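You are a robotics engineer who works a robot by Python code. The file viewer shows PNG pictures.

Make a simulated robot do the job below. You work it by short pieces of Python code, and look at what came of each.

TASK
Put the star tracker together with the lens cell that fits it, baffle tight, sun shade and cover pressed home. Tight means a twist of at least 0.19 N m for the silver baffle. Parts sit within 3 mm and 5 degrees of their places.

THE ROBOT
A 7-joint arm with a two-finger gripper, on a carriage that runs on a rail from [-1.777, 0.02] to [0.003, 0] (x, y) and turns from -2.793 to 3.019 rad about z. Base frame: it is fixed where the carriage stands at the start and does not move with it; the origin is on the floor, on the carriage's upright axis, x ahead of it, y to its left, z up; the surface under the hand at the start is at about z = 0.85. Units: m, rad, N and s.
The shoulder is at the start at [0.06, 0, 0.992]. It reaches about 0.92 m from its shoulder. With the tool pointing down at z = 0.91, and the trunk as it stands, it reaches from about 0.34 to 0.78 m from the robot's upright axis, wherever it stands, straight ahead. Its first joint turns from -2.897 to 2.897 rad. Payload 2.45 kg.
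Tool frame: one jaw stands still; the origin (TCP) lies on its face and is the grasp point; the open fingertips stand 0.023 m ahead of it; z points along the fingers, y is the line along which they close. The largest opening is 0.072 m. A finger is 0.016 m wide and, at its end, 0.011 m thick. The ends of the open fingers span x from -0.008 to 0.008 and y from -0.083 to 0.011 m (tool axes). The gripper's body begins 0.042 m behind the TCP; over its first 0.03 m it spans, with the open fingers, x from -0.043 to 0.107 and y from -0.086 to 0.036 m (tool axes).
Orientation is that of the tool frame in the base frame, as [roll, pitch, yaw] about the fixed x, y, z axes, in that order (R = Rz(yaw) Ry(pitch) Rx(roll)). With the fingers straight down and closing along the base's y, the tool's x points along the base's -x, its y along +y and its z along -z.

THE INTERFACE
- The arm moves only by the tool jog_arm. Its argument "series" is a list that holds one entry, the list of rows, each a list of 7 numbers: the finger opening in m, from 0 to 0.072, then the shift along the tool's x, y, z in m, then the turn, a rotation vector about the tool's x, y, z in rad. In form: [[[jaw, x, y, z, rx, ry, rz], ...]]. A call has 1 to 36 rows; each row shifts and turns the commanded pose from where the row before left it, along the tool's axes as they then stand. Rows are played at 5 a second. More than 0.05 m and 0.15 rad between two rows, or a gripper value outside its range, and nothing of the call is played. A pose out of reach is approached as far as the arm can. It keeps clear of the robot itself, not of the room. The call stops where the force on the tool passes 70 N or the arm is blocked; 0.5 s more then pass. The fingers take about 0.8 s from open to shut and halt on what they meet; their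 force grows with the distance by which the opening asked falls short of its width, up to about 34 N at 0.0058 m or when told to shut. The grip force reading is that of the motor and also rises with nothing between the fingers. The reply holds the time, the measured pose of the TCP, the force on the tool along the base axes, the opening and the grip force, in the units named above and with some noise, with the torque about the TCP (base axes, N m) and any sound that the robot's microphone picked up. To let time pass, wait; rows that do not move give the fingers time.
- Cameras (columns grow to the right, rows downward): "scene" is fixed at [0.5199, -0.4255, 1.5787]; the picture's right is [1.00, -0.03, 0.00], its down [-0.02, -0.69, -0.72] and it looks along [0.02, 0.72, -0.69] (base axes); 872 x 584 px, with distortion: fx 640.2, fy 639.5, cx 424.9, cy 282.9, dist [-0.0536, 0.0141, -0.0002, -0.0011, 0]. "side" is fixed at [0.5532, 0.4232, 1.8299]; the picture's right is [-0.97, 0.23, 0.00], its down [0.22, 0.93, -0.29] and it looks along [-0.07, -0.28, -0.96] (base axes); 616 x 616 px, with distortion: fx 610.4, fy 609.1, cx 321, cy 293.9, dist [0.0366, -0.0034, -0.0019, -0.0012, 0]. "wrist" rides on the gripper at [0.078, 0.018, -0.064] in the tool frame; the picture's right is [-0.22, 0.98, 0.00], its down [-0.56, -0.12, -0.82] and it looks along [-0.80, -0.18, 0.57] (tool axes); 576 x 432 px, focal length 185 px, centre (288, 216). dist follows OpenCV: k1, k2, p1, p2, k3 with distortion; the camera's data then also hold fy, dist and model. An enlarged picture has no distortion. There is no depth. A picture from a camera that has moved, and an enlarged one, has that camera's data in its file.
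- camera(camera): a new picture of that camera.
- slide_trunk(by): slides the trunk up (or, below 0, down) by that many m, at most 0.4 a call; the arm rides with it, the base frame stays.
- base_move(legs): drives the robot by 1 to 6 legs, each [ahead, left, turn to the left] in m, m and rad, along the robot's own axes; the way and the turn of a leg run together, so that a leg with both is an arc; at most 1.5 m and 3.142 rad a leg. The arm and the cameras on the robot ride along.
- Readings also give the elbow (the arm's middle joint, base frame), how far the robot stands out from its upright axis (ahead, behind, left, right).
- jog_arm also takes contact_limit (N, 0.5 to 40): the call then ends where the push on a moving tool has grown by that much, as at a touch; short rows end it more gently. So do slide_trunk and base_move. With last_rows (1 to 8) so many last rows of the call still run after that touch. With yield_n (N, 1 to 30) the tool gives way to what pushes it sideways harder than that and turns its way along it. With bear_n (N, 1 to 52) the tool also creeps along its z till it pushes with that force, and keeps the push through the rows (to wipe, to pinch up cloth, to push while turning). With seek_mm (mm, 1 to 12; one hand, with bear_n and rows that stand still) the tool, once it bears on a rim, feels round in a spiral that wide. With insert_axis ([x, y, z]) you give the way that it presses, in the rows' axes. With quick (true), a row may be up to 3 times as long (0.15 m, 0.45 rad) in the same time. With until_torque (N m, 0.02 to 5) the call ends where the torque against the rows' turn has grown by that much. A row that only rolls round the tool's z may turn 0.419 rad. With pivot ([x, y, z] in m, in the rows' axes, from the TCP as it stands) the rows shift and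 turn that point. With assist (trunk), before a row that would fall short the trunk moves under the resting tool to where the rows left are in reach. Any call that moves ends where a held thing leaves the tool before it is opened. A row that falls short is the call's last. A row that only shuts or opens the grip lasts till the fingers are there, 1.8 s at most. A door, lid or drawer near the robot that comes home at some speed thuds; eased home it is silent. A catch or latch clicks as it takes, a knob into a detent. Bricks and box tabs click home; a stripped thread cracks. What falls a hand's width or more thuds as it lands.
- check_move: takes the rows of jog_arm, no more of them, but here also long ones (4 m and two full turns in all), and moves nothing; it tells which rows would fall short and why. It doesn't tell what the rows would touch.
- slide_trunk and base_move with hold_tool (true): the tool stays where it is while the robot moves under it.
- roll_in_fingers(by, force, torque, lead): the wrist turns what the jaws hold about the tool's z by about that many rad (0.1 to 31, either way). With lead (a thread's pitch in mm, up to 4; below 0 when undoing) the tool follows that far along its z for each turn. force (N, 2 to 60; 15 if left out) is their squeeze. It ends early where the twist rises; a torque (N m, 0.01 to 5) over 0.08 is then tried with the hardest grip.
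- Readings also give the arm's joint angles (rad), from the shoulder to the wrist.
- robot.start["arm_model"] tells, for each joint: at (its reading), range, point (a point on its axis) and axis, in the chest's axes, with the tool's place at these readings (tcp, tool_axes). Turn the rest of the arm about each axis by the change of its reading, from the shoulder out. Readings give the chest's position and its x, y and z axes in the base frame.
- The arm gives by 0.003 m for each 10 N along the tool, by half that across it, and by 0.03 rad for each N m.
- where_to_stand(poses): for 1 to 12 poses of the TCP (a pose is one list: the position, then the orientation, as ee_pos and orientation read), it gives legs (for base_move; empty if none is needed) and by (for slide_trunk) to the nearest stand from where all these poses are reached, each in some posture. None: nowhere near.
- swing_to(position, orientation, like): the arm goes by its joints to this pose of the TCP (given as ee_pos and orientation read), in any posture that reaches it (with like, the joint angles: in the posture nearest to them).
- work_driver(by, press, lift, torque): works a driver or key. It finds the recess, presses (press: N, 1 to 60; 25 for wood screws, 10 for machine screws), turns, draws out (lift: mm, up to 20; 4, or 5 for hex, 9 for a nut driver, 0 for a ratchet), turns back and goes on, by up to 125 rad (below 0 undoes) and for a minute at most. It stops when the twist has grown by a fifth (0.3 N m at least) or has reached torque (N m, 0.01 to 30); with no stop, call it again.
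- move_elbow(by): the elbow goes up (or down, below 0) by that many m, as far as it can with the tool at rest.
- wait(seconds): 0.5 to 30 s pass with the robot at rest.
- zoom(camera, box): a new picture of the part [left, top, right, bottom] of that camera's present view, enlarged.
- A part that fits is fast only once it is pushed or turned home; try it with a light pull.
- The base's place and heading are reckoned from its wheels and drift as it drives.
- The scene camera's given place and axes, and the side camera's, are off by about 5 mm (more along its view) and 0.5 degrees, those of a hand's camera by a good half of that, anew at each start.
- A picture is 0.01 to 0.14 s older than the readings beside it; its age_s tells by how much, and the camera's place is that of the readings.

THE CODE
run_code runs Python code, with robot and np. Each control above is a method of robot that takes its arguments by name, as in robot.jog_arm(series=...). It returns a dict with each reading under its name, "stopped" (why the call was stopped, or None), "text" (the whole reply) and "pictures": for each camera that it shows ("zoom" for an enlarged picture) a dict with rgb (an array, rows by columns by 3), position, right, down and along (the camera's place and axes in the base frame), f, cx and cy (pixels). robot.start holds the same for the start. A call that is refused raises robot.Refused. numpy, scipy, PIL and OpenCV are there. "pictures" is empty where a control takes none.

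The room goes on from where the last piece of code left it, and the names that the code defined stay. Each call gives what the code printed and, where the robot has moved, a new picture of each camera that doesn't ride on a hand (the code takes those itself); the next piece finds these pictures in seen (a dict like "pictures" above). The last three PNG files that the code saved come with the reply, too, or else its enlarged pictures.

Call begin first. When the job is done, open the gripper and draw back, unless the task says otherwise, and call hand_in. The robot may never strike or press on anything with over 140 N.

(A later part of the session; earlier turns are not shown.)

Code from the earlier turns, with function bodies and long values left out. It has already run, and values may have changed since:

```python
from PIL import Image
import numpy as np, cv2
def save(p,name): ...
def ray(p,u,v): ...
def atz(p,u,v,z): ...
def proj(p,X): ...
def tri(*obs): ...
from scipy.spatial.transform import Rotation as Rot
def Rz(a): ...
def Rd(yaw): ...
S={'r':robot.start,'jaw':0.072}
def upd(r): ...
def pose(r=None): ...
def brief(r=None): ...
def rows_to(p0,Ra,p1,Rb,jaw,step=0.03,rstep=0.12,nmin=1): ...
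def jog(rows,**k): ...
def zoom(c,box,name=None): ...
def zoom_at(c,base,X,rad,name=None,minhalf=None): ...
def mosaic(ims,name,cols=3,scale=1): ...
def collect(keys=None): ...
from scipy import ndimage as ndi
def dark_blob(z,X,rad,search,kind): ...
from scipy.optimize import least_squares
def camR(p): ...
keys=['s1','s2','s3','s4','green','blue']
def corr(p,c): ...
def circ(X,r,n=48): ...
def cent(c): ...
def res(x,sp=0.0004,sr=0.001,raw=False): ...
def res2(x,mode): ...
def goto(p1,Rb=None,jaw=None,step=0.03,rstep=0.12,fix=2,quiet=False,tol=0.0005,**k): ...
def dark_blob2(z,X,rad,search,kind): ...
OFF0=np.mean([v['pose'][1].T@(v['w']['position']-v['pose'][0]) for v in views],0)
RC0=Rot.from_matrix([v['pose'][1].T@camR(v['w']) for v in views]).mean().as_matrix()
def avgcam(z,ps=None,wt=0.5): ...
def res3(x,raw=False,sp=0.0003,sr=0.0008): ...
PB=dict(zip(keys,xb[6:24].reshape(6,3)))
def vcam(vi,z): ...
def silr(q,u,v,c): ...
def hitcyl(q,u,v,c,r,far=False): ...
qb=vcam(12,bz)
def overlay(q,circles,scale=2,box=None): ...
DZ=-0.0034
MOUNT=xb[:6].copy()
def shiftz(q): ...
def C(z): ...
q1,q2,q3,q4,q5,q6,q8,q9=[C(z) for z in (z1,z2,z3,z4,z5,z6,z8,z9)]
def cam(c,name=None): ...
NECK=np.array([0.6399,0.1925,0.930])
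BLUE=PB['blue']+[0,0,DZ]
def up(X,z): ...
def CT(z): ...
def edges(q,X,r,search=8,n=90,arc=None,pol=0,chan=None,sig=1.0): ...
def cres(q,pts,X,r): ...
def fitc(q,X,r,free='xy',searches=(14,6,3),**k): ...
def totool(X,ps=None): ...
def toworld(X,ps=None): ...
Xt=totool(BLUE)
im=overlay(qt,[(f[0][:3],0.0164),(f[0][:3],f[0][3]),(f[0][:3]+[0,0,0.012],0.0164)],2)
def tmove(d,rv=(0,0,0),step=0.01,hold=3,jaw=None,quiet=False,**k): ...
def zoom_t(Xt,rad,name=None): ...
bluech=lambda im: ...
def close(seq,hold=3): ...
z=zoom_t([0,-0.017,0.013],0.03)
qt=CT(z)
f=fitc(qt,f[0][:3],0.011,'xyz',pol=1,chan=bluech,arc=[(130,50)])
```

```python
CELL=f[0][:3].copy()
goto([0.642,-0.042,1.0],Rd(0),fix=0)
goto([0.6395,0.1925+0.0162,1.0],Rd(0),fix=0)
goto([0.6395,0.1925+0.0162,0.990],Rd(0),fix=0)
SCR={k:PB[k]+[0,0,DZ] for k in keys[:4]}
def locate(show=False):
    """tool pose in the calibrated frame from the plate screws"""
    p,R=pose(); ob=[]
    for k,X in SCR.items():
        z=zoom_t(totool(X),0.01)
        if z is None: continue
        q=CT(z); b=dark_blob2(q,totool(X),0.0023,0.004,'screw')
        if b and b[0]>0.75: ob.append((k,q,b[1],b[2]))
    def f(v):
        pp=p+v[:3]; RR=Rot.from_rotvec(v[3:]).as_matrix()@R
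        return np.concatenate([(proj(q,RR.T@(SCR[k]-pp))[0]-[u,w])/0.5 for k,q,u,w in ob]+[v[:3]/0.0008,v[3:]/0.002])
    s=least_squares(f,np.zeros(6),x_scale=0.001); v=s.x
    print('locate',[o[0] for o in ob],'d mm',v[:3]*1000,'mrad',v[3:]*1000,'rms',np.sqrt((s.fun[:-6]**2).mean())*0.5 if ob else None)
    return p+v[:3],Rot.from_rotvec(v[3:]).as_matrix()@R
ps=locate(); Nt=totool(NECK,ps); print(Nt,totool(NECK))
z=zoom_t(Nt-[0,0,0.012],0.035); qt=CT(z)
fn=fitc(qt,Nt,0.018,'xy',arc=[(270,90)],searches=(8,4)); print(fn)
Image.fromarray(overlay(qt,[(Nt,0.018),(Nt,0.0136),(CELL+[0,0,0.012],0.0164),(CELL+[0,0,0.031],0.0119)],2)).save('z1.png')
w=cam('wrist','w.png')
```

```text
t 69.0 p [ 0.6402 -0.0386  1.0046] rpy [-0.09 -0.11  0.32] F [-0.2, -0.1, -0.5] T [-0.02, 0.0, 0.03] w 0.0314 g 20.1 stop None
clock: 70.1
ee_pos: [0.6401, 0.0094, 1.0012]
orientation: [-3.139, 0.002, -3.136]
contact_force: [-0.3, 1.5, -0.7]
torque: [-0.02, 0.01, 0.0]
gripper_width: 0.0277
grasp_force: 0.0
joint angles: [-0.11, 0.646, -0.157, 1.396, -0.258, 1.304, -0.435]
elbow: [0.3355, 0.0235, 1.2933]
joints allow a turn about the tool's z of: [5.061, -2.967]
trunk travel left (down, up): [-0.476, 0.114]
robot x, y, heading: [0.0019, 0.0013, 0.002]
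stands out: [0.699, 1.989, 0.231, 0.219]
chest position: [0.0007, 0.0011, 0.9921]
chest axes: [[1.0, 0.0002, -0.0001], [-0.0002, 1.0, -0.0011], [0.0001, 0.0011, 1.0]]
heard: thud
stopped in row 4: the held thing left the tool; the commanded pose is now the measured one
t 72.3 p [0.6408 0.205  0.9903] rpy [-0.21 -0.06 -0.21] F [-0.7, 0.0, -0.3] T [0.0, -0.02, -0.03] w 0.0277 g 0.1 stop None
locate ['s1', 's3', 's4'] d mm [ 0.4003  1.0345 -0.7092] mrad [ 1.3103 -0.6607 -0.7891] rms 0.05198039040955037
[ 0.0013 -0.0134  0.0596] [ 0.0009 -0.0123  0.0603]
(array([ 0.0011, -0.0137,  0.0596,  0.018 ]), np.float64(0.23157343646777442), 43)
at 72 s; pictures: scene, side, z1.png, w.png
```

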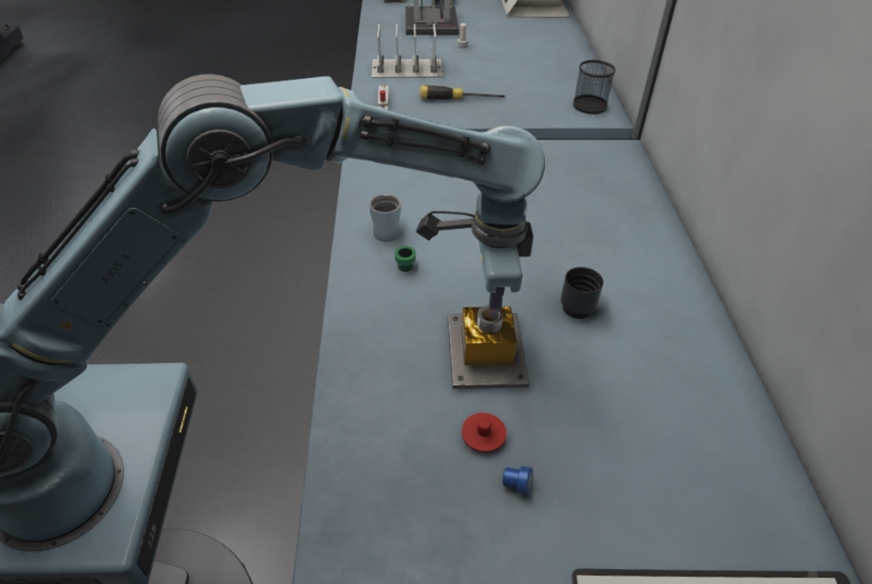

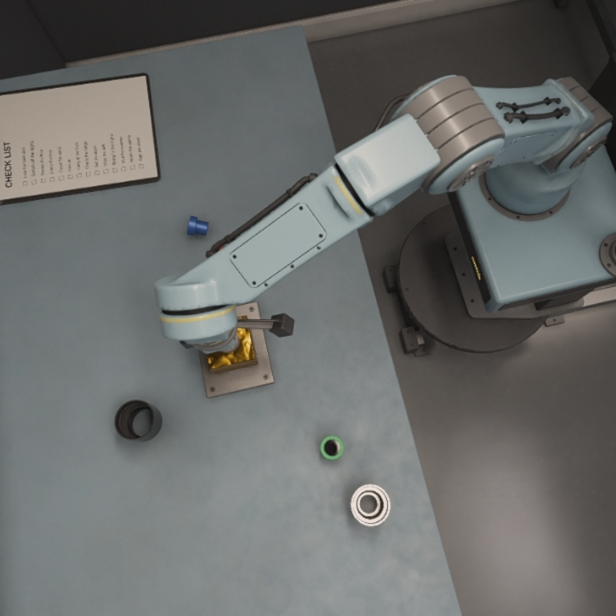

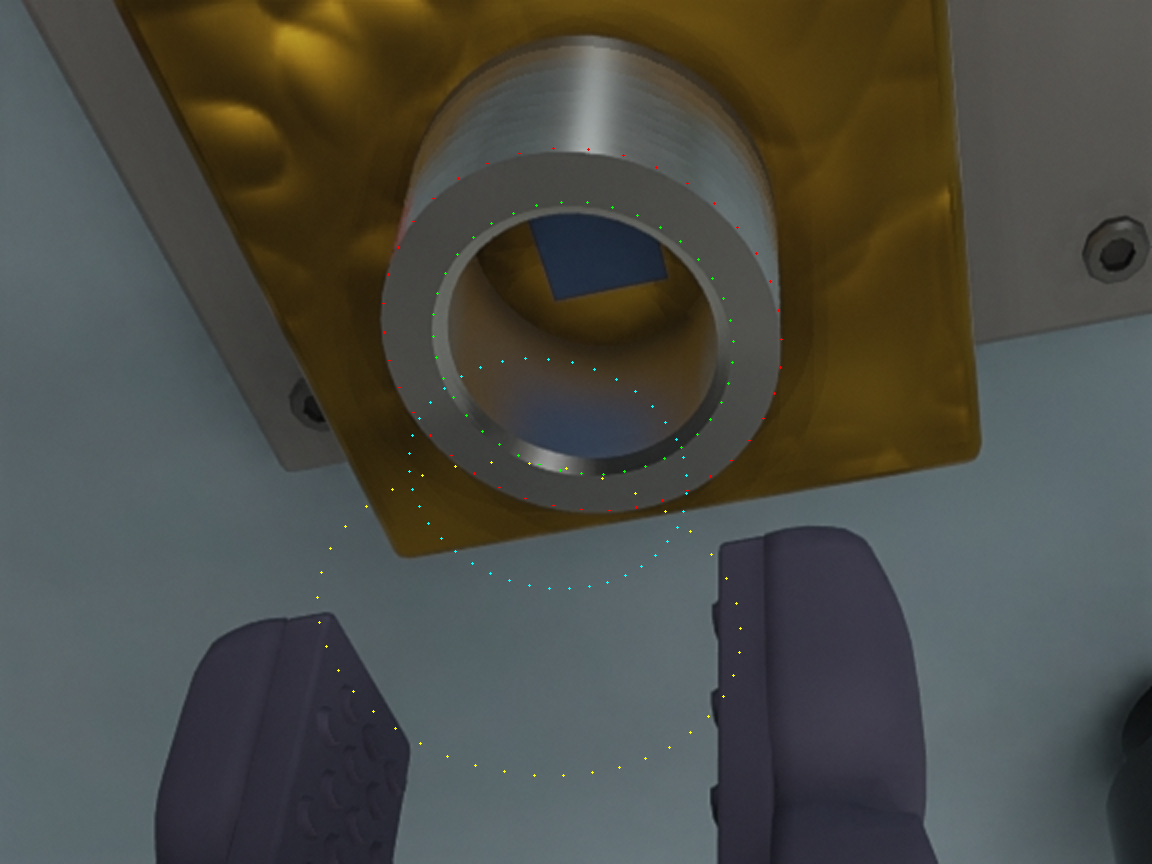

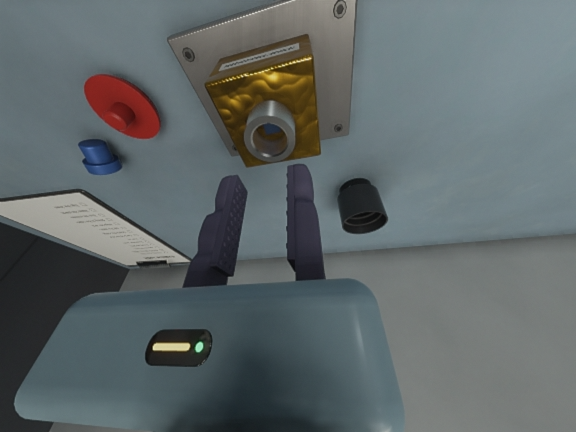

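```python
za=zoom('scene',[445,430,591,528],'z1.png'); zb=zoom('side',[160,190,263,293],'z2.png')
qa,qb_=C(za),C(zb)
```

```text
at 72 s; pictures: z1.png, z2.png
```

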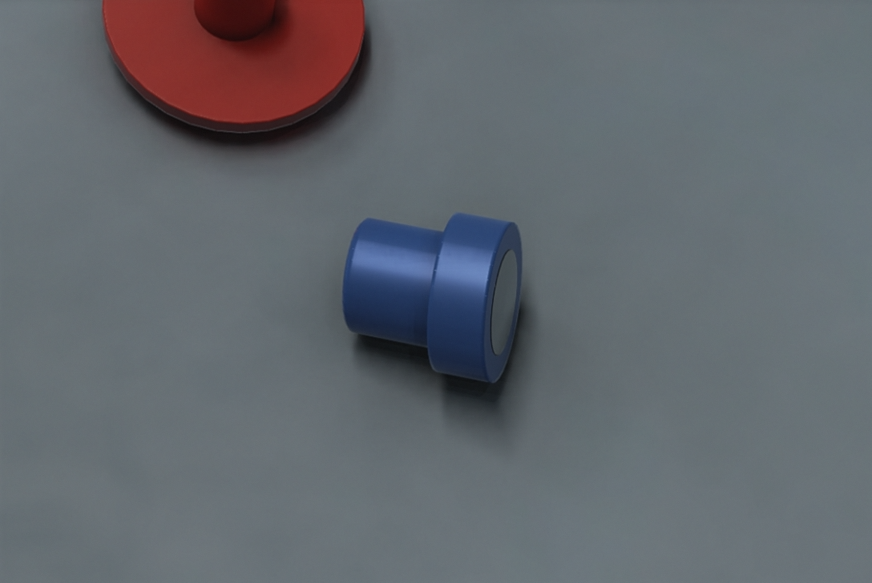

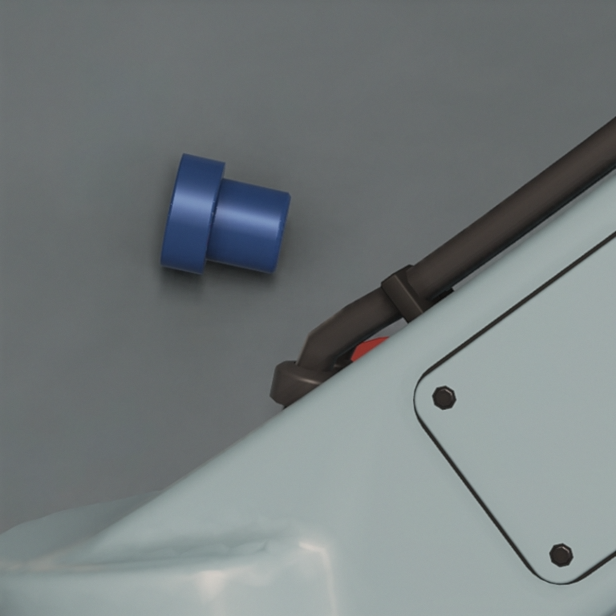

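```python
def circ3(X,u,r,n=64):
    u=u/np.linalg.norm(u); a=np.cross(u,[0.3,0.5,0.81]); a/=np.linalg.norm(a); b=np.cross(u,a)
    th=np.linspace(0,2*np.pi,n,endpoint=False)[:,None]; return X+r*(np.cos(th)*a+np.sin(th)*b)
CELLP=[[(0,0.0159),(0.0007,0.0164),(0.012,0.0164)],[(0.012,0.01195),(0.031,0.01195),(0.032,0.011)]]
def hulls(q,T,u,prof):
    out=[]
    for part in prof:
        P=np.concatenate([proj(q,circ3(T-u*d,u,r)) for d,r in part]); from scipy.spatial import ConvexHull
        h=ConvexHull(P); out.append((P[h.vertices],h.equations))
    return out
def sdist(q,T,u,prof,pts):
    return np.min([(pts@e[:,:2].T+e[:,2]).max(1) for _,e in hulls(q,T,u,prof)],0)
def bluepts(q):
    im=cv2.GaussianBlur(q['rgb'].astype(np.float32),(0,0),0.8); m=(im[...,2]-im[...,1])/(im[...,2]+im[...,1]+10)>0.12
    lab,n=ndi.label(m); i=np.argmax(np.bincount(lab.ravel())[1:])+1; m=ndi.binary_fill_holes(lab==i)
    c=max(cv2.findContours(m.astype(np.uint8),cv2.RETR_EXTERNAL,cv2.CHAIN_APPROX_NONE)[0],key=len)[:,0].astype(float); return c[::3]
def uvec(az,el): return np.array([np.cos(az)*np.cos(el),np.sin(az)*np.cos(el),np.sin(el)])
def fitbody(qs,ptss,T,u,prof):
    a=np.cross(u,[0.3,0.5,0.81]); a/=np.linalg.norm(a); b=np.cross(u,a)
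    def un(v):
        uu=u+a*v[3]+b*v[4]; return T+v[:3],uu/np.linalg.norm(uu)
    s=least_squares(lambda v:np.concatenate([sdist(q,*un(v),prof,p)+0.5 for q,p in zip(qs,ptss)]),np.zeros(5),x_scale=[.001,.001,.001,.03,.03],loss='soft_l1',f_scale=1.0)
    return (*un(s.x),np.median(np.abs(s.fun)))
def drawbody(q,T,u,prof,scale=1):
    im=cv2.resize(np.ascontiguousarray(q['rgb']),None,fx=scale,fy=scale,interpolation=cv2.INTER_CUBIC)
    for P,_ in hulls(q,T,u,prof): cv2.polylines(im,[np.round(((P+.5)*scale-.5)*16).astype(np.int32)],True,(255,255,0),1,cv2.LINE_AA,4)
    return im
T0=tri((qa,504,302),(qb_,173,209))[0]; print(T0)
T,u,e=fitbody([qa,qb_],[bluepts(qa),bluepts(qb_)],T0,uvec(-0.3,0.2),CELLP)
print(T,u,e,'az',np.degrees(np.arctan2(u[1],u[0])),'el',np.degrees(np.arcsin(u[2])))
mosaic([drawbody(qa,T,u,CELLP),drawbody(qb_,T,u,CELLP)],'m.png',cols=2)
```

```text
[ 0.6689 -0.0339  0.869 ]
[ 0.669  -0.0337  0.8688] [ 0.913  -0.3529  0.2044] 1.0709711153653245 az -21.134074942664085 el 11.795103443893673
at 72 s; pictures: m.png
```

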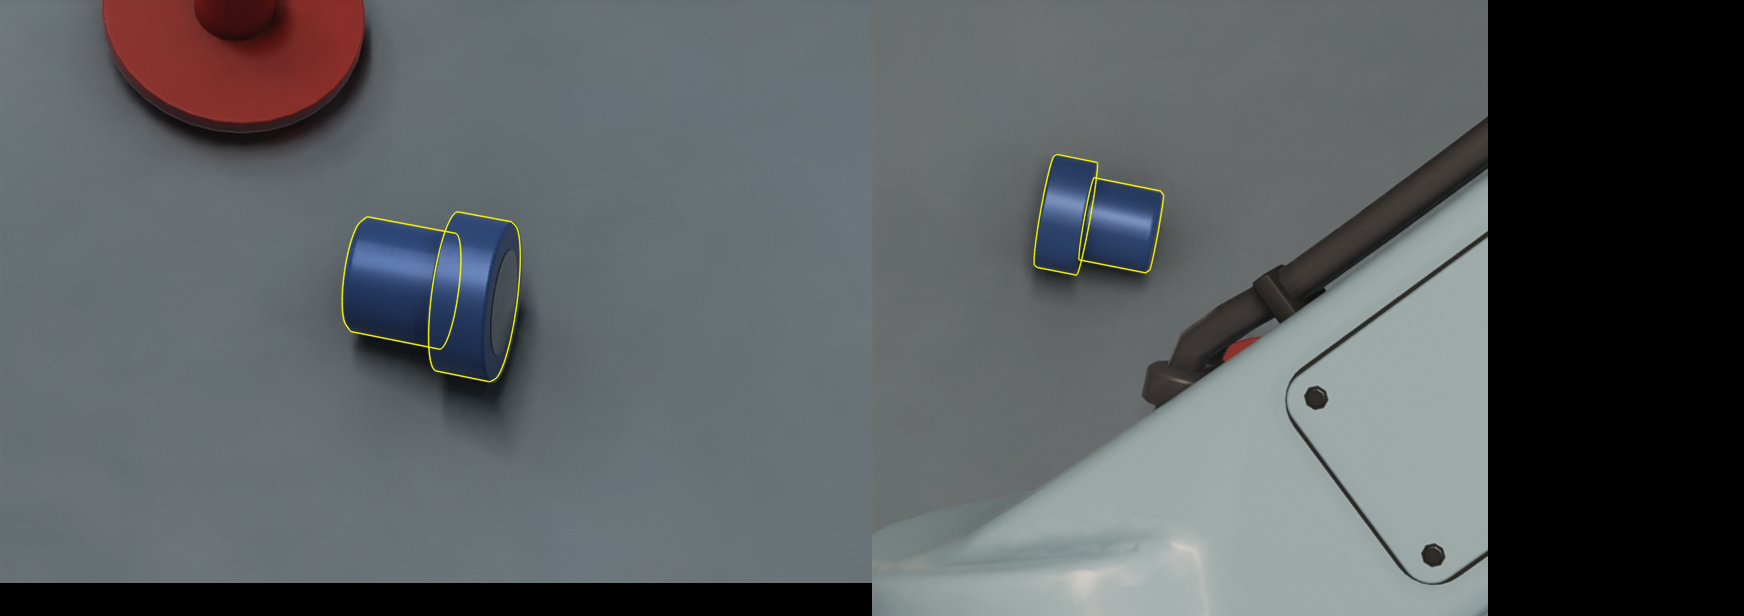

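```python
def Ry(a): return Rot.from_euler('y',a,degrees=True).as_matrix()
def check(poses):
    p0,Ra=pose(); rows=[]
    for p1,Rb in poses:
        rows+=rows_to(p0,Ra,np.array(p1),Rb,S['jaw'],0.1,0.4); p0,Ra=np.array(p1),Rb
    r=robot.check_move(series=[rows]); print(len(rows),r['text'])
az=np.degrees(np.arctan2(u[1],u[0])); el=np.degrees(np.arcsin(u[2])); HC=T-0.006*u
for a in (45,40,35):
    Rg=Rd(az)@Ry(a); pg=HC-Rg@np.array([0,-0.0175,0.014])
    Rf=Rd(az)@Ry(a-(90-el))
    print(a,pg)
    check([([0.64,0.0,1.0],Rd(az)),(pg+[0,0,0.06],Rg),(pg,Rg),(pg+[0,0,0.03],Rg),([0.62,-0.04,0.91],Rf),([0.62,-0.04,0.888],Rf)])
```

```text
45 [ 0.6791 -0.0188  0.8775]
12 would fall short: row 5, 6, 7 (row 5: joint 6 at its end (1 is at the shoulder); short by 0.011 m and 0.122 rad; another posture of the arm reaches the last pose; with assist the robot looks for a place from which the rows are in reach)
40 [ 0.6782 -0.0185  0.8783]
12 would fall short: row 5 (row 5: joint 6 at its end (1 is at the shoulder); short by 0.004 m and 0.035 rad; another posture of the arm reaches the last pose; with assist the robot looks for a place from which the rows are in reach)
35 [ 0.6773 -0.0181  0.8791]
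12 every row is in reach
at 72 s; pictures: scene, side
```

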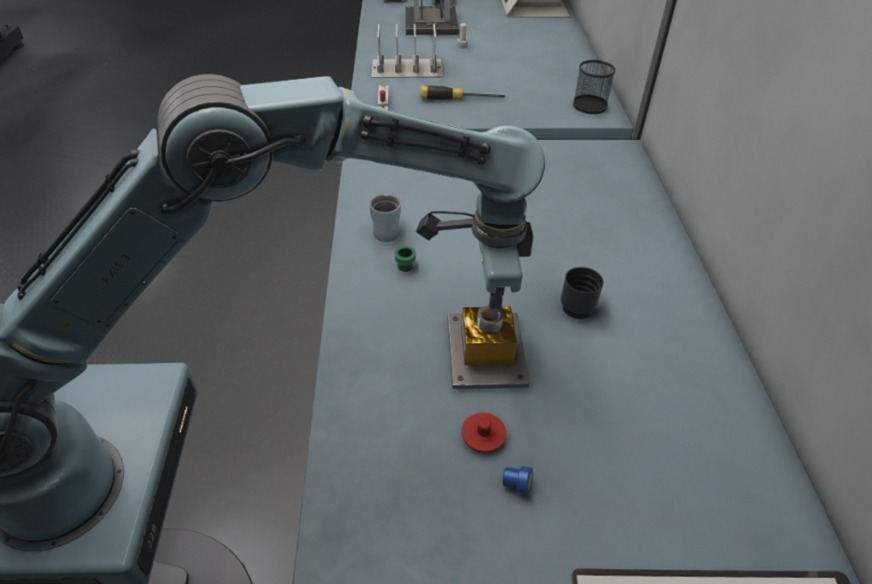

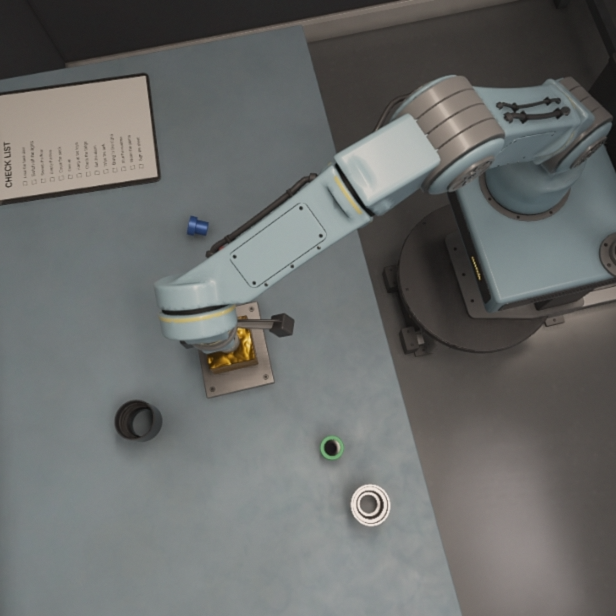

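```python
zc=zoom('scene',[400,180,570,294]); qc=C(zc)
im=np.ascontiguousarray(qc['rgb']).copy()
for P in [(0.107,0,-0.042),(0.107,0,-0.072),(0.078,0.018,-0.064),(-0.043,0,-0.042),(-0.043,0,-0.072),(0,0,0),(0.107,0.036,-0.042)]:
    a_=proj(qc,toworld(P))[0]; cv2.circle(im,(int(a_[0]),int(a_[1])),3,(255,255,0),-1)
Image.fromarray(im).save('z1.png')
r=upd(robot.slide_trunk(by=0.09)); brief()
for a in (45,42):
    Rg=Rd(az)@Ry(a); pg=HC-Rg@np.array([0,-0.0175,0.014])
    Rf=Rd(az)@Ry(a-(90-el))
    print(a,pg)
    check([([0.64,0.0,1.0],Rd(az)),(pg+[0,0,0.04],Rg),(pg,Rg),(pg+[0,0,0.02],Rg),([0.62,-0.04,0.91],Rf),([0.62,-0.04,0.888],Rf)])
```

```text
t 74.0 p [0.6418 0.2074 1.0786] rpy [-0.21  0.06 -0.21] F [-0.8, 0.2, 0.3] T [0.01, 0.01, 0.01] w 0.0277 g 0.1 stop None
45 [ 0.6791 -0.0188  0.8775]
12 would fall short: row 5, 6, 7 (row 5: joint 6 at its end (1 is at the shoulder); short by 0.006 m and 0.052 rad; another posture of the arm reaches the last pose; with assist the robot looks for a place from which the rows are in reach)
42 [ 0.6786 -0.0186  0.878 ]
12 every row is in reach
at 74 s; pictures: scene, side, z1.png
```

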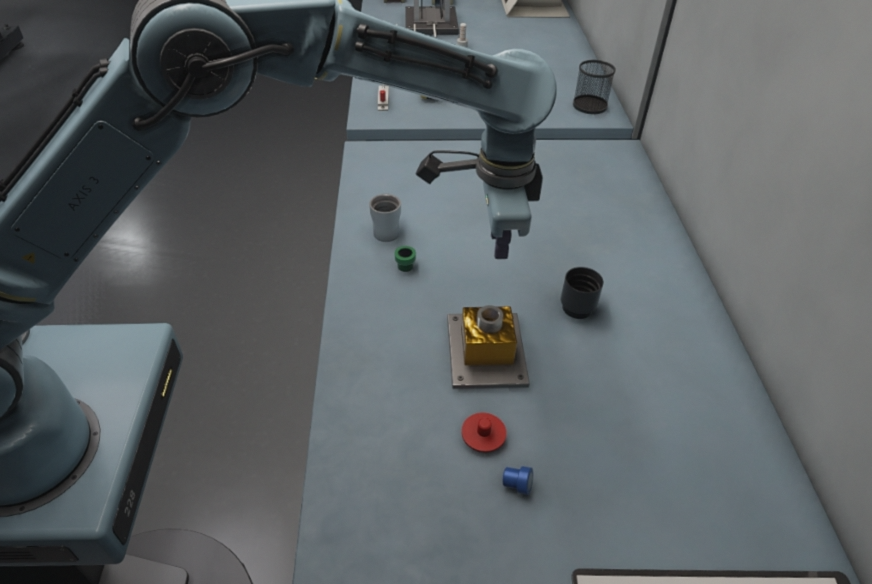

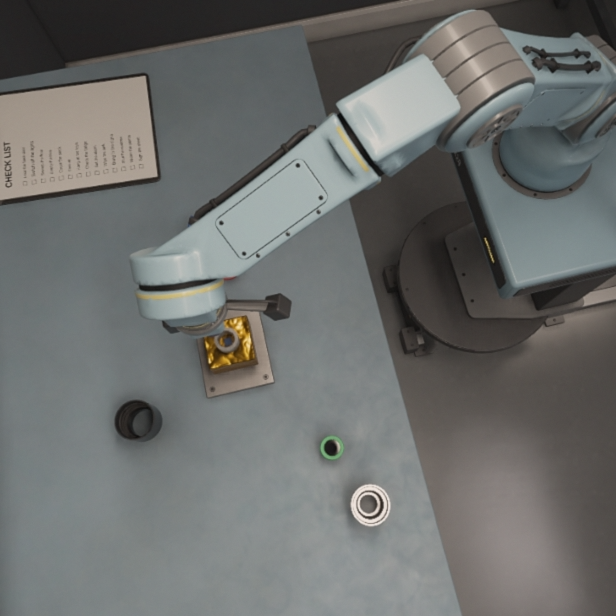

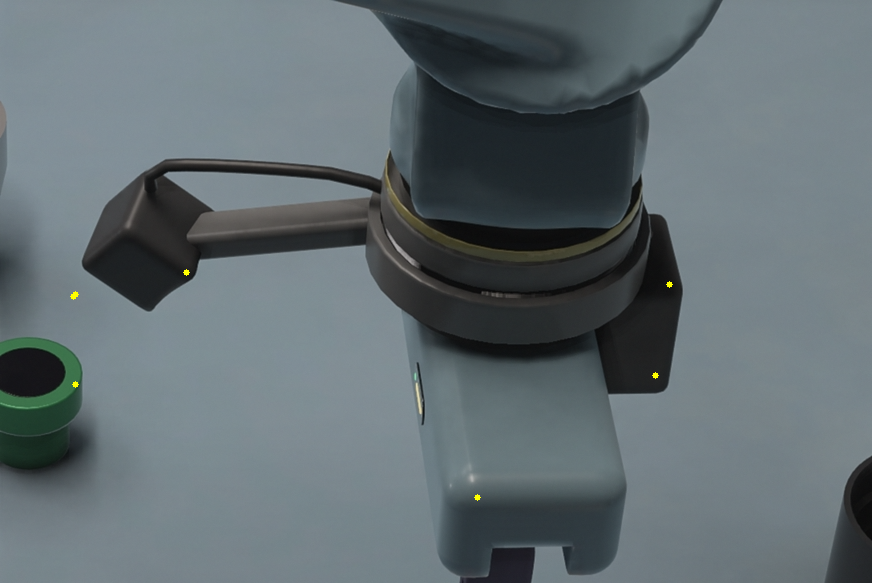

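```python
_jog=jog
def jog(rows,**k):
    r=_jog(rows,**k)
    if r['stopped'] and 'left the tool' in str(r['stopped']): print(r['text']); raise RuntimeError('dropped')
    return r
a=38; Rg=Rd(az)@Ry(a); pg=HC-Rg@np.array([0,-0.021,0.014])
goto([0.64,0.0,1.0],Rd(az),jaw=0.05,fix=0)
goto(pg+[0,0,0.045],Rg,fix=1); print(S['r']['joint angles'])
ps=pose(); Tt=totool(T); ut=ps[1].T@u
z=zoom_t(Tt-0.014*ut,0.035); qt=CT(z)
Tt2,ut2,e=fitbody([qt],[bluepts(qt)],Tt,ut,CELLP); print(Tt,ut,Tt2,ut2,e)
Image.fromarray(drawbody(qt,Tt2,ut2,CELLP,2)).save('z1.png')
```

```text
t 76.2 p [0.6366 0.     1.001 ] rpy [  0.32   0.   -20.72] F [-0.5, -0.3, -0.4] T [0.0, 0.01, -0.01] w 0.0498 g 0.1 stop None
t 79.1 p [ 0.6794 -0.0152  0.9239] rpy [ -0.09  38.1  -21.  ] F [0.4, 0.6, 1.9] T [-0.02, -0.04, 0.0] w 0.0498 g 0.0 stop None
[0.049, 1.377, -0.127, 0.492, -0.681, 2.489, -0.717]
[-0.0316 -0.0209  0.0453] [-0.6442 -0.0034 -0.7649] [-0.0339 -0.0222  0.049 ] [-0.6958 -0.0529 -0.7162] 0.8918238170224981
at 79 s; pictures: scene, side, z1.png
```

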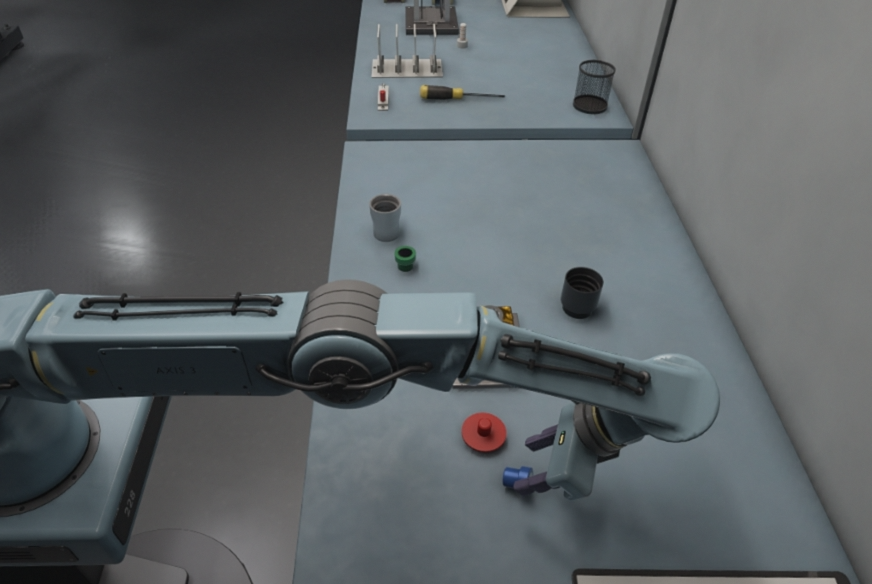

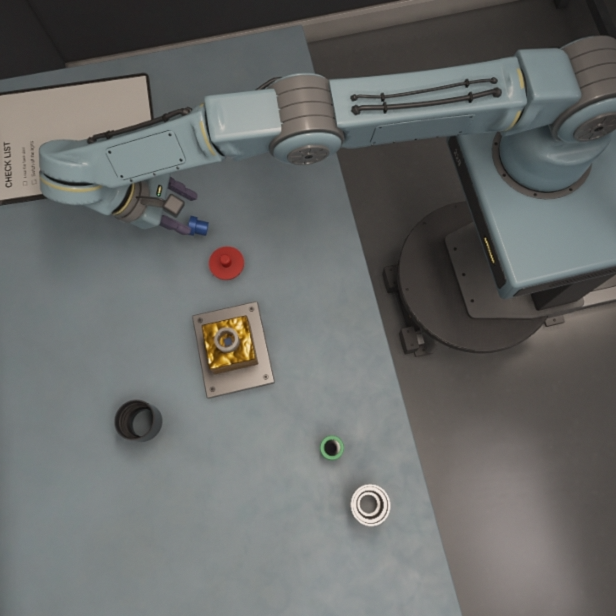

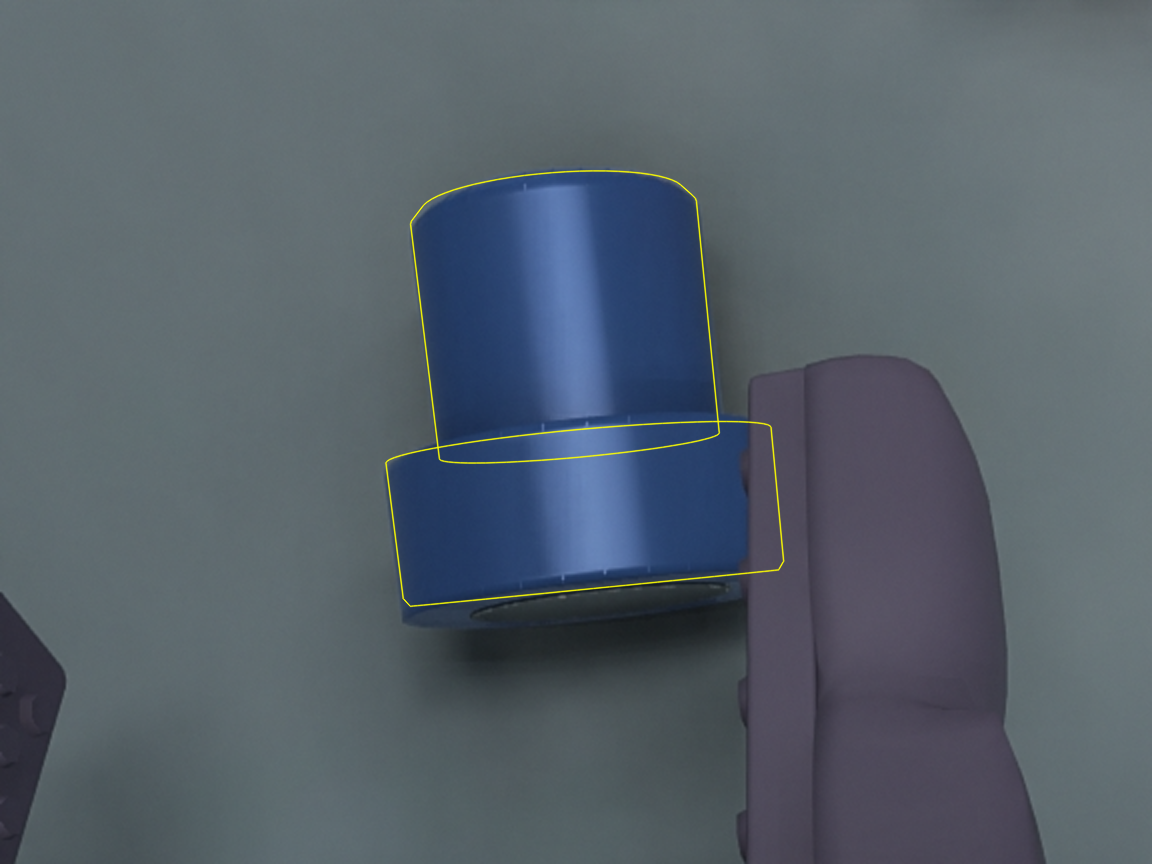

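```python
im1=drawbody(qt,Tt,ut,CELLP,1.5)
r=goto(pg,Rg,step=0.01,fix=1,contact_limit=4); print(S['r']['joint angles'])
ps=pose(); Tt=totool(T); ut=ps[1].T@u
z=zoom_t(Tt-0.012*ut,0.033); qt=CT(z); print(Tt-0.006*ut,ut)
mosaic([im1,drawbody(qt,Tt,ut,CELLP,1.5)],'m.png',cols=2)
```

```text
t 82.7 p [ 0.6786 -0.0158  0.8775] rpy [ -0.03  38.27 -21.52] F [0.6, -0.4, 0.3] T [0.01, -0.01, 0.01] w 0.0498 g 0.0 stop None
[0.054, 1.449, -0.115, 0.471, -0.611, 2.388, -0.641]
[ 0.0003 -0.0202  0.0129] [-0.6419  0.0061 -0.7668]
at 83 s; pictures: scene, side, m.png
```

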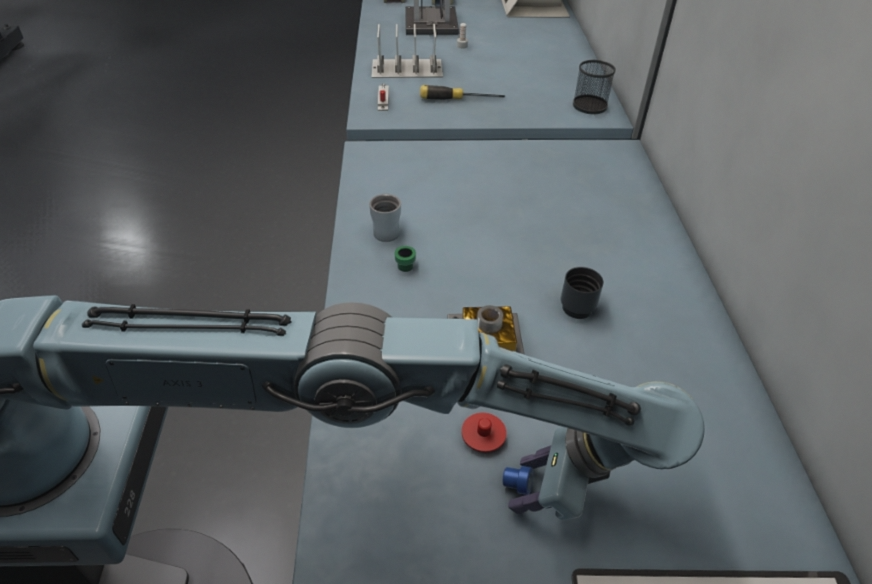

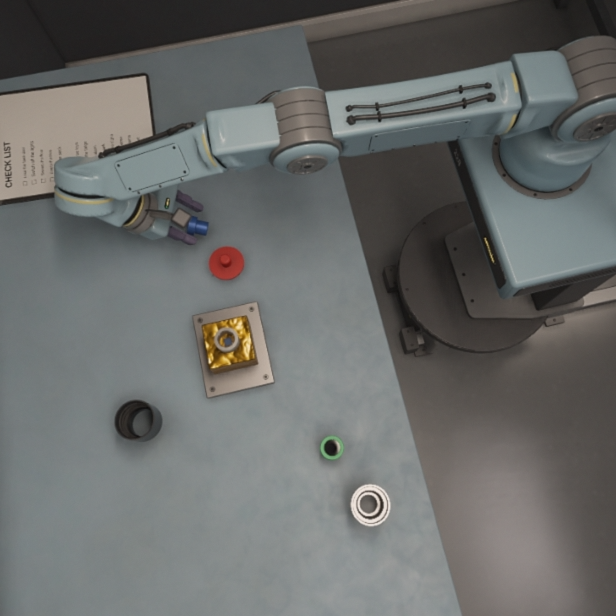

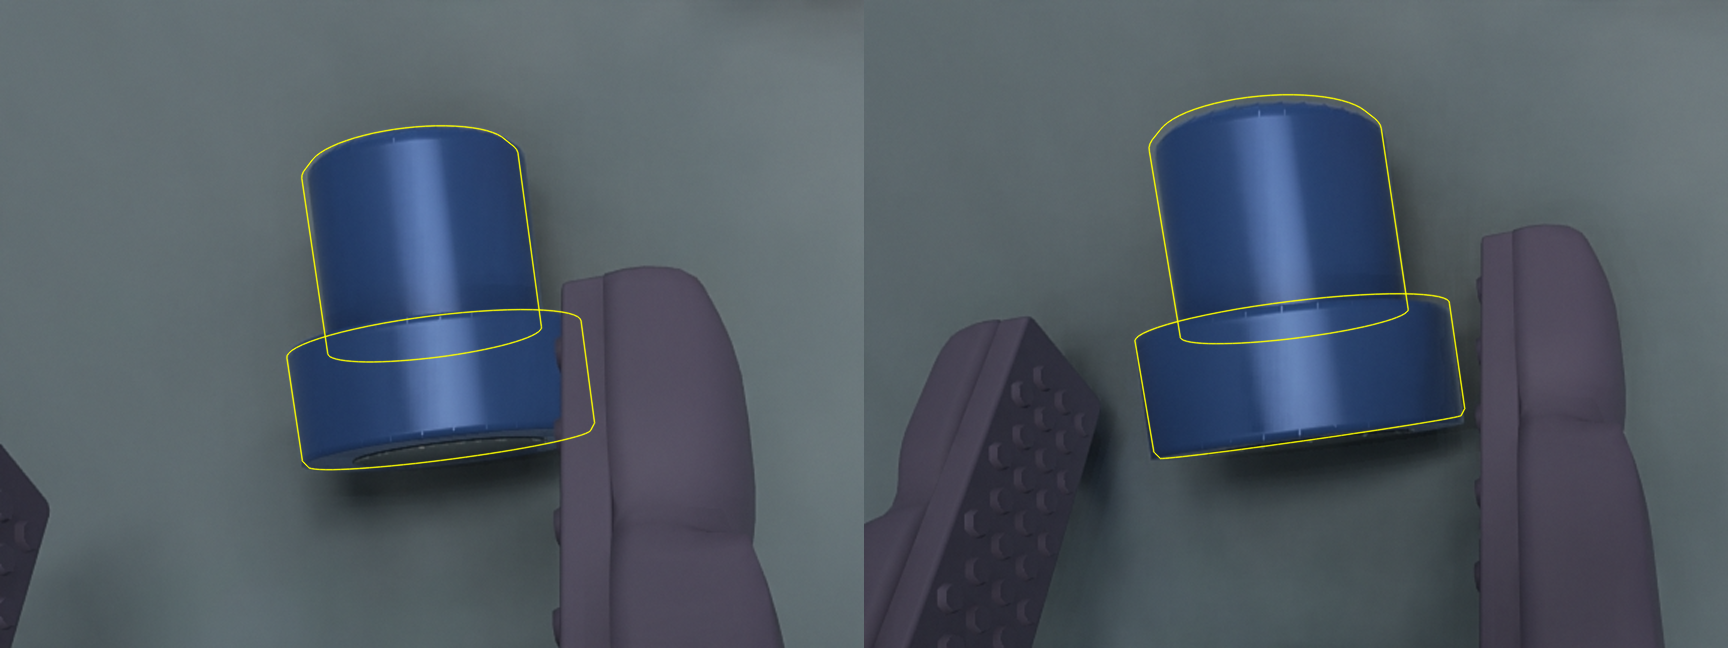

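```python
tmove([0,-0.003,0])
close([0.044,0.040,0.036,0.032,0.028,0.0])
def cellfit(Tt,ut,name=None):
    z=zoom_t(Tt-0.012*ut,0.033); qt=CT(z); pts=bluepts(qt)
    for th in (14,5):
        d=sdist(qt,Tt,ut,CELLP,pts); Tt,ut,e=fitbody([qt],[pts[np.abs(d)<th]],Tt,ut,CELLP)
    print('cell',Tt,ut,e)
    if name: Image.fromarray(drawbody(qt,Tt,ut,CELLP,1.5)).save(name)
    return Tt,ut
Tt,ut=cellfit(Tt+[0,0.004,0],ut)
p,R=pose(); goto(p+[0,0,0.02],Rg,step=0.005,fix=0)
Tt,ut=cellfit(Tt,ut,'z1.png')
```

```text
t 83.6 p [ 0.6781 -0.0181  0.8791] rpy [ -0.03  38.27 -21.52] F [1.0, 0.0, 0.2] T [-0.01, 0.04, -0.01] w 0.0498 g 0.0 stop None
t 86.0 p [ 0.6781 -0.0181  0.879 ] rpy [ -0.03  38.27 -21.52] F [0.2, -1.0, 0.3] T [0.0, -0.02, 0.0] w 0.0314 g 33.4 stop None
cell [-0.0059 -0.0168  0.0108] [-0.6423 -0.0176 -0.7662] 0.5272012171177494
t 87.7 p [ 0.6773 -0.0195  0.8968] rpy [ -0.21  38.22 -20.89] F [-0.7, 0.1, -0.1] T [-0.04, -0.04, -0.01] w 0.0314 g 32.9 stop None
cell [-0.0058 -0.0167  0.0106] [-0.6448 -0.02   -0.7641] 0.6207107261519695
at 88 s; pictures: scene, side, z1.png
```

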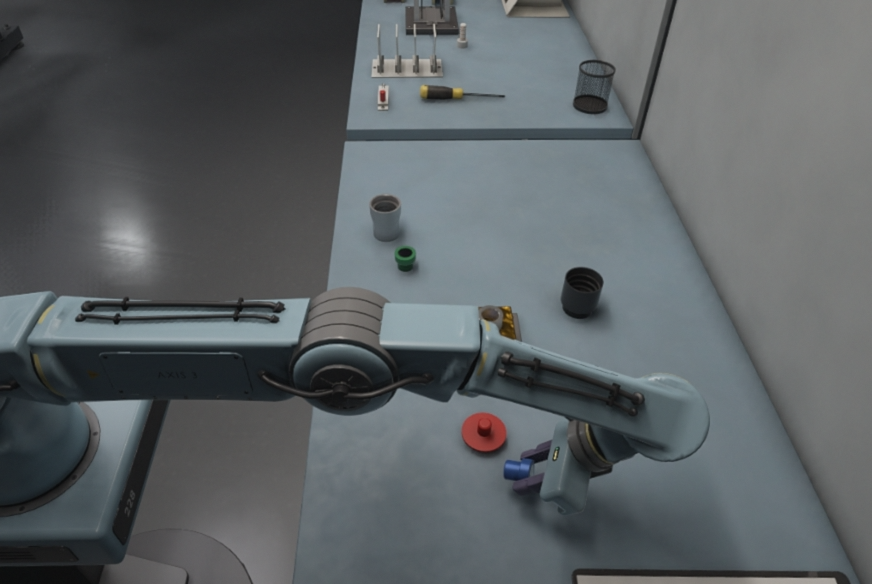

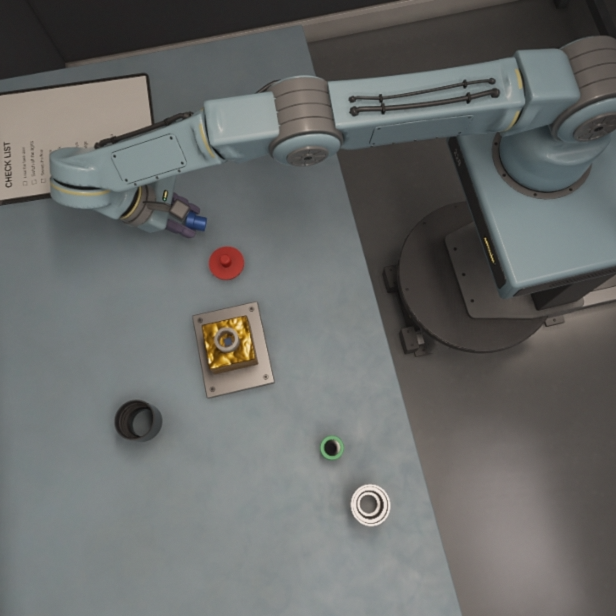

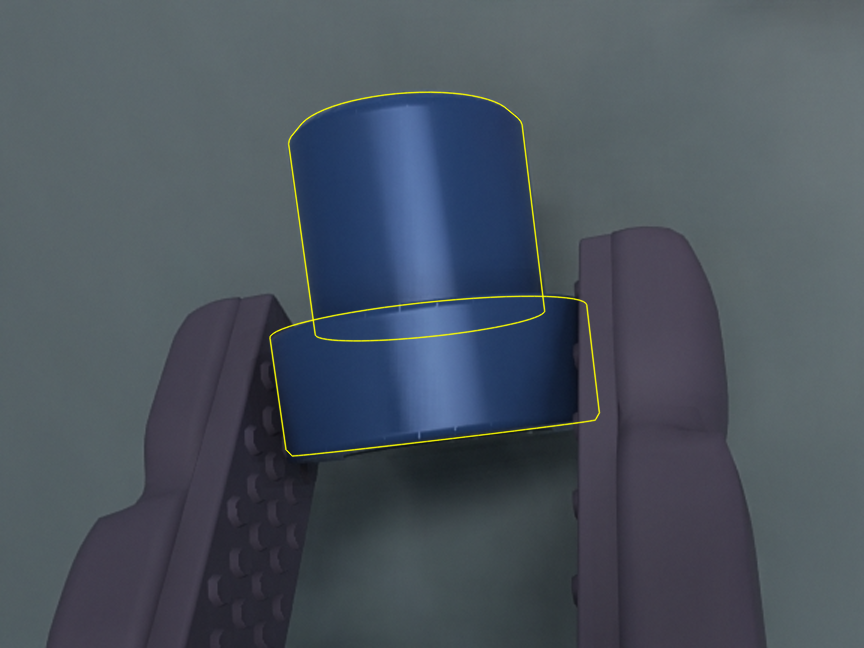

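```python
ut=np.array([-0.643,0,-0.766]); Tt=np.array([-0.005,-0.0162,0.0100])
Rf=Rd(az)@Ry(-40); print(Rf@ut)
Tw=np.array([0.635,-0.065,0.8824+0.018]); pf=Tw-Rf@Tt; print(pf)
p,R=pose()
goto((p+pf)/2+[0,0,0.008],Rd(az),step=0.006,rstep=0.06,fix=0)
goto(pf,Rf,step=0.006,rstep=0.06,fix=1); print(S['r']['joint angles'])
cellfit(Tt,ut,'z1.png')
za=zoom('scene',[400,420,580,540]); qa=C(za); ps=pose()
Image.fromarray(drawbody(qa,toworld(Tt),ps[1]@ut,CELLP)).save('z2.png')
```

```text
[ 0.0002 -0.0001  1.0001]
[ 0.6313 -0.0462  0.9048]
t 90.8 p [ 0.6561 -0.0306  0.9103] rpy [  0.03  -0.29 -21.52] F [-0.5, 0.2, -0.3] T [0.04, 0.02, -0.03] w 0.0314 g 33.1 stop None
t 94.8 p [ 0.631  -0.0478  0.9059] rpy [ -0.03 -40.16 -20.95] F [-1.0, 0.3, -0.5] T [0.0, 0.0, 0.02] w 0.0314 g 32.7 stop None
[-0.248, 0.845, -0.349, 2.0, 0.202, -0.367, 0.44]
cell [-0.0061 -0.0168  0.0111] [-0.6491 -0.0187 -0.7605] 0.9492587753249495
at 95 s; pictures: scene, side, z1.png, z2.png
```

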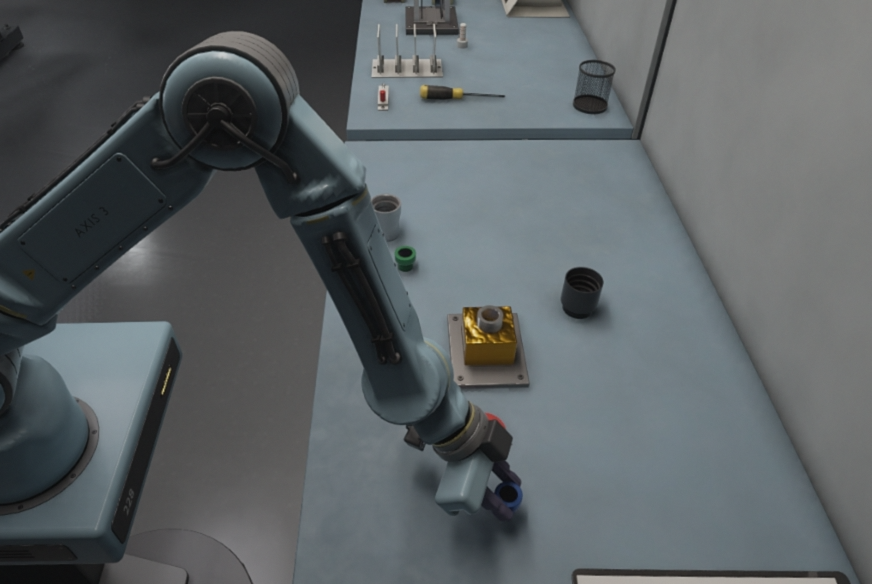

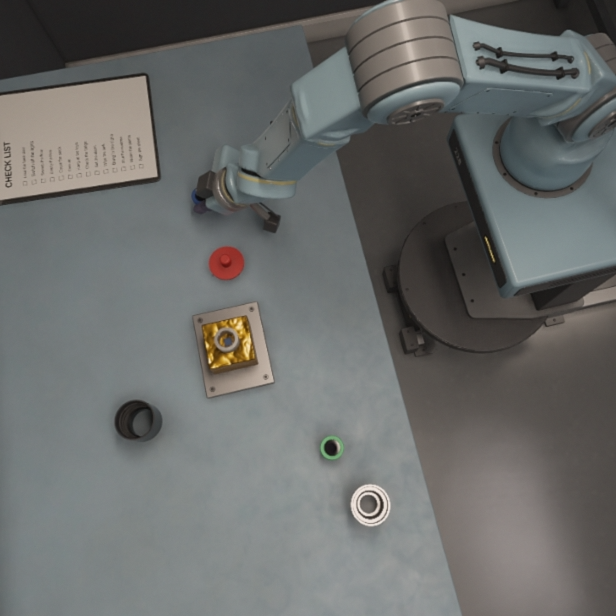

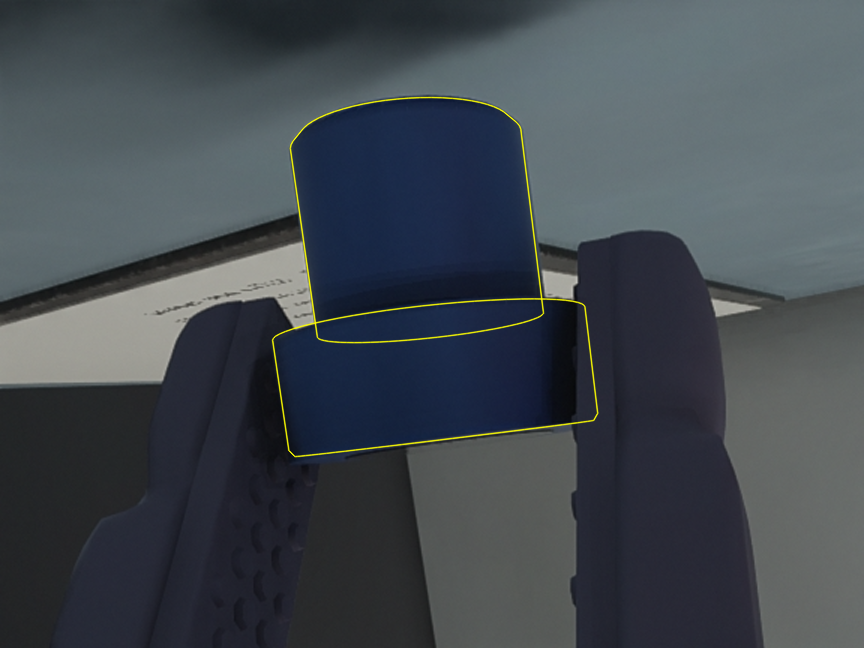

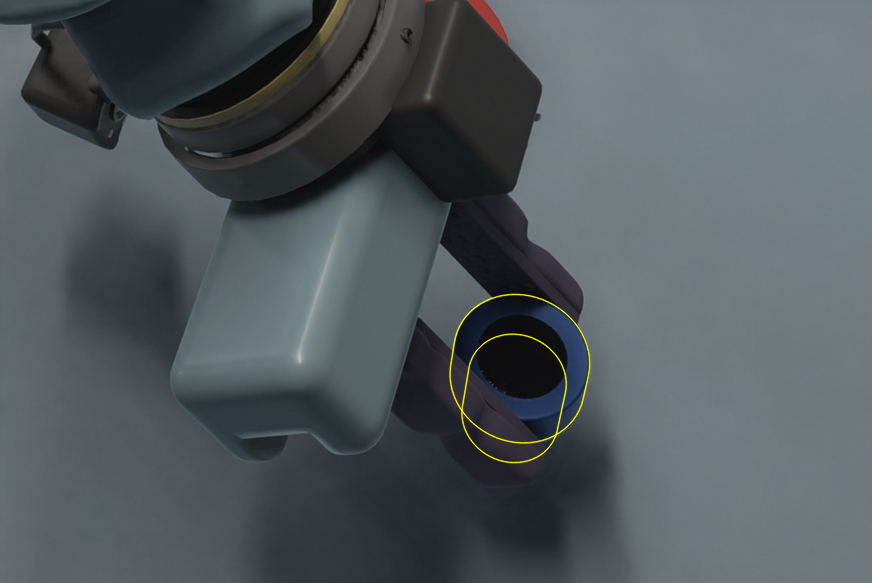

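```python
def wmove(d,step=0.002,hold=0,**k):
    p,R=pose(); return tmove(R.T@np.array(d,float),step=step,hold=hold,**k)
wmove([0,0,-0.012],step=0.003,hold=2,contact_limit=3)
r=wmove([0,0,-0.010],step=0.0007,contact_limit=2.5)
print(toworld(Tt))
```

```text
t 96.4 p [ 0.6308 -0.0474  0.8938] rpy [ -0.03 -40.16 -20.95] F [-1.1, -0.4, 0.1] T [0.0, 0.04, 0.02] w 0.0314 g 32.9 stop None
t 99.8 p [ 0.6316 -0.0481  0.8862] rpy [ -0.03 -40.16 -20.95] F [1.1, -0.6, 0.2] T [0.05, 0.02, 0.01] w 0.0314 g 33.3 stop stopped in row 14: the force on the tool changed by as much as was asked; the commanded pose now lies on the row's line, as far along as the tool got
[ 0.6354 -0.0669  0.8818]
at 100 s; pictures: scene, side
```

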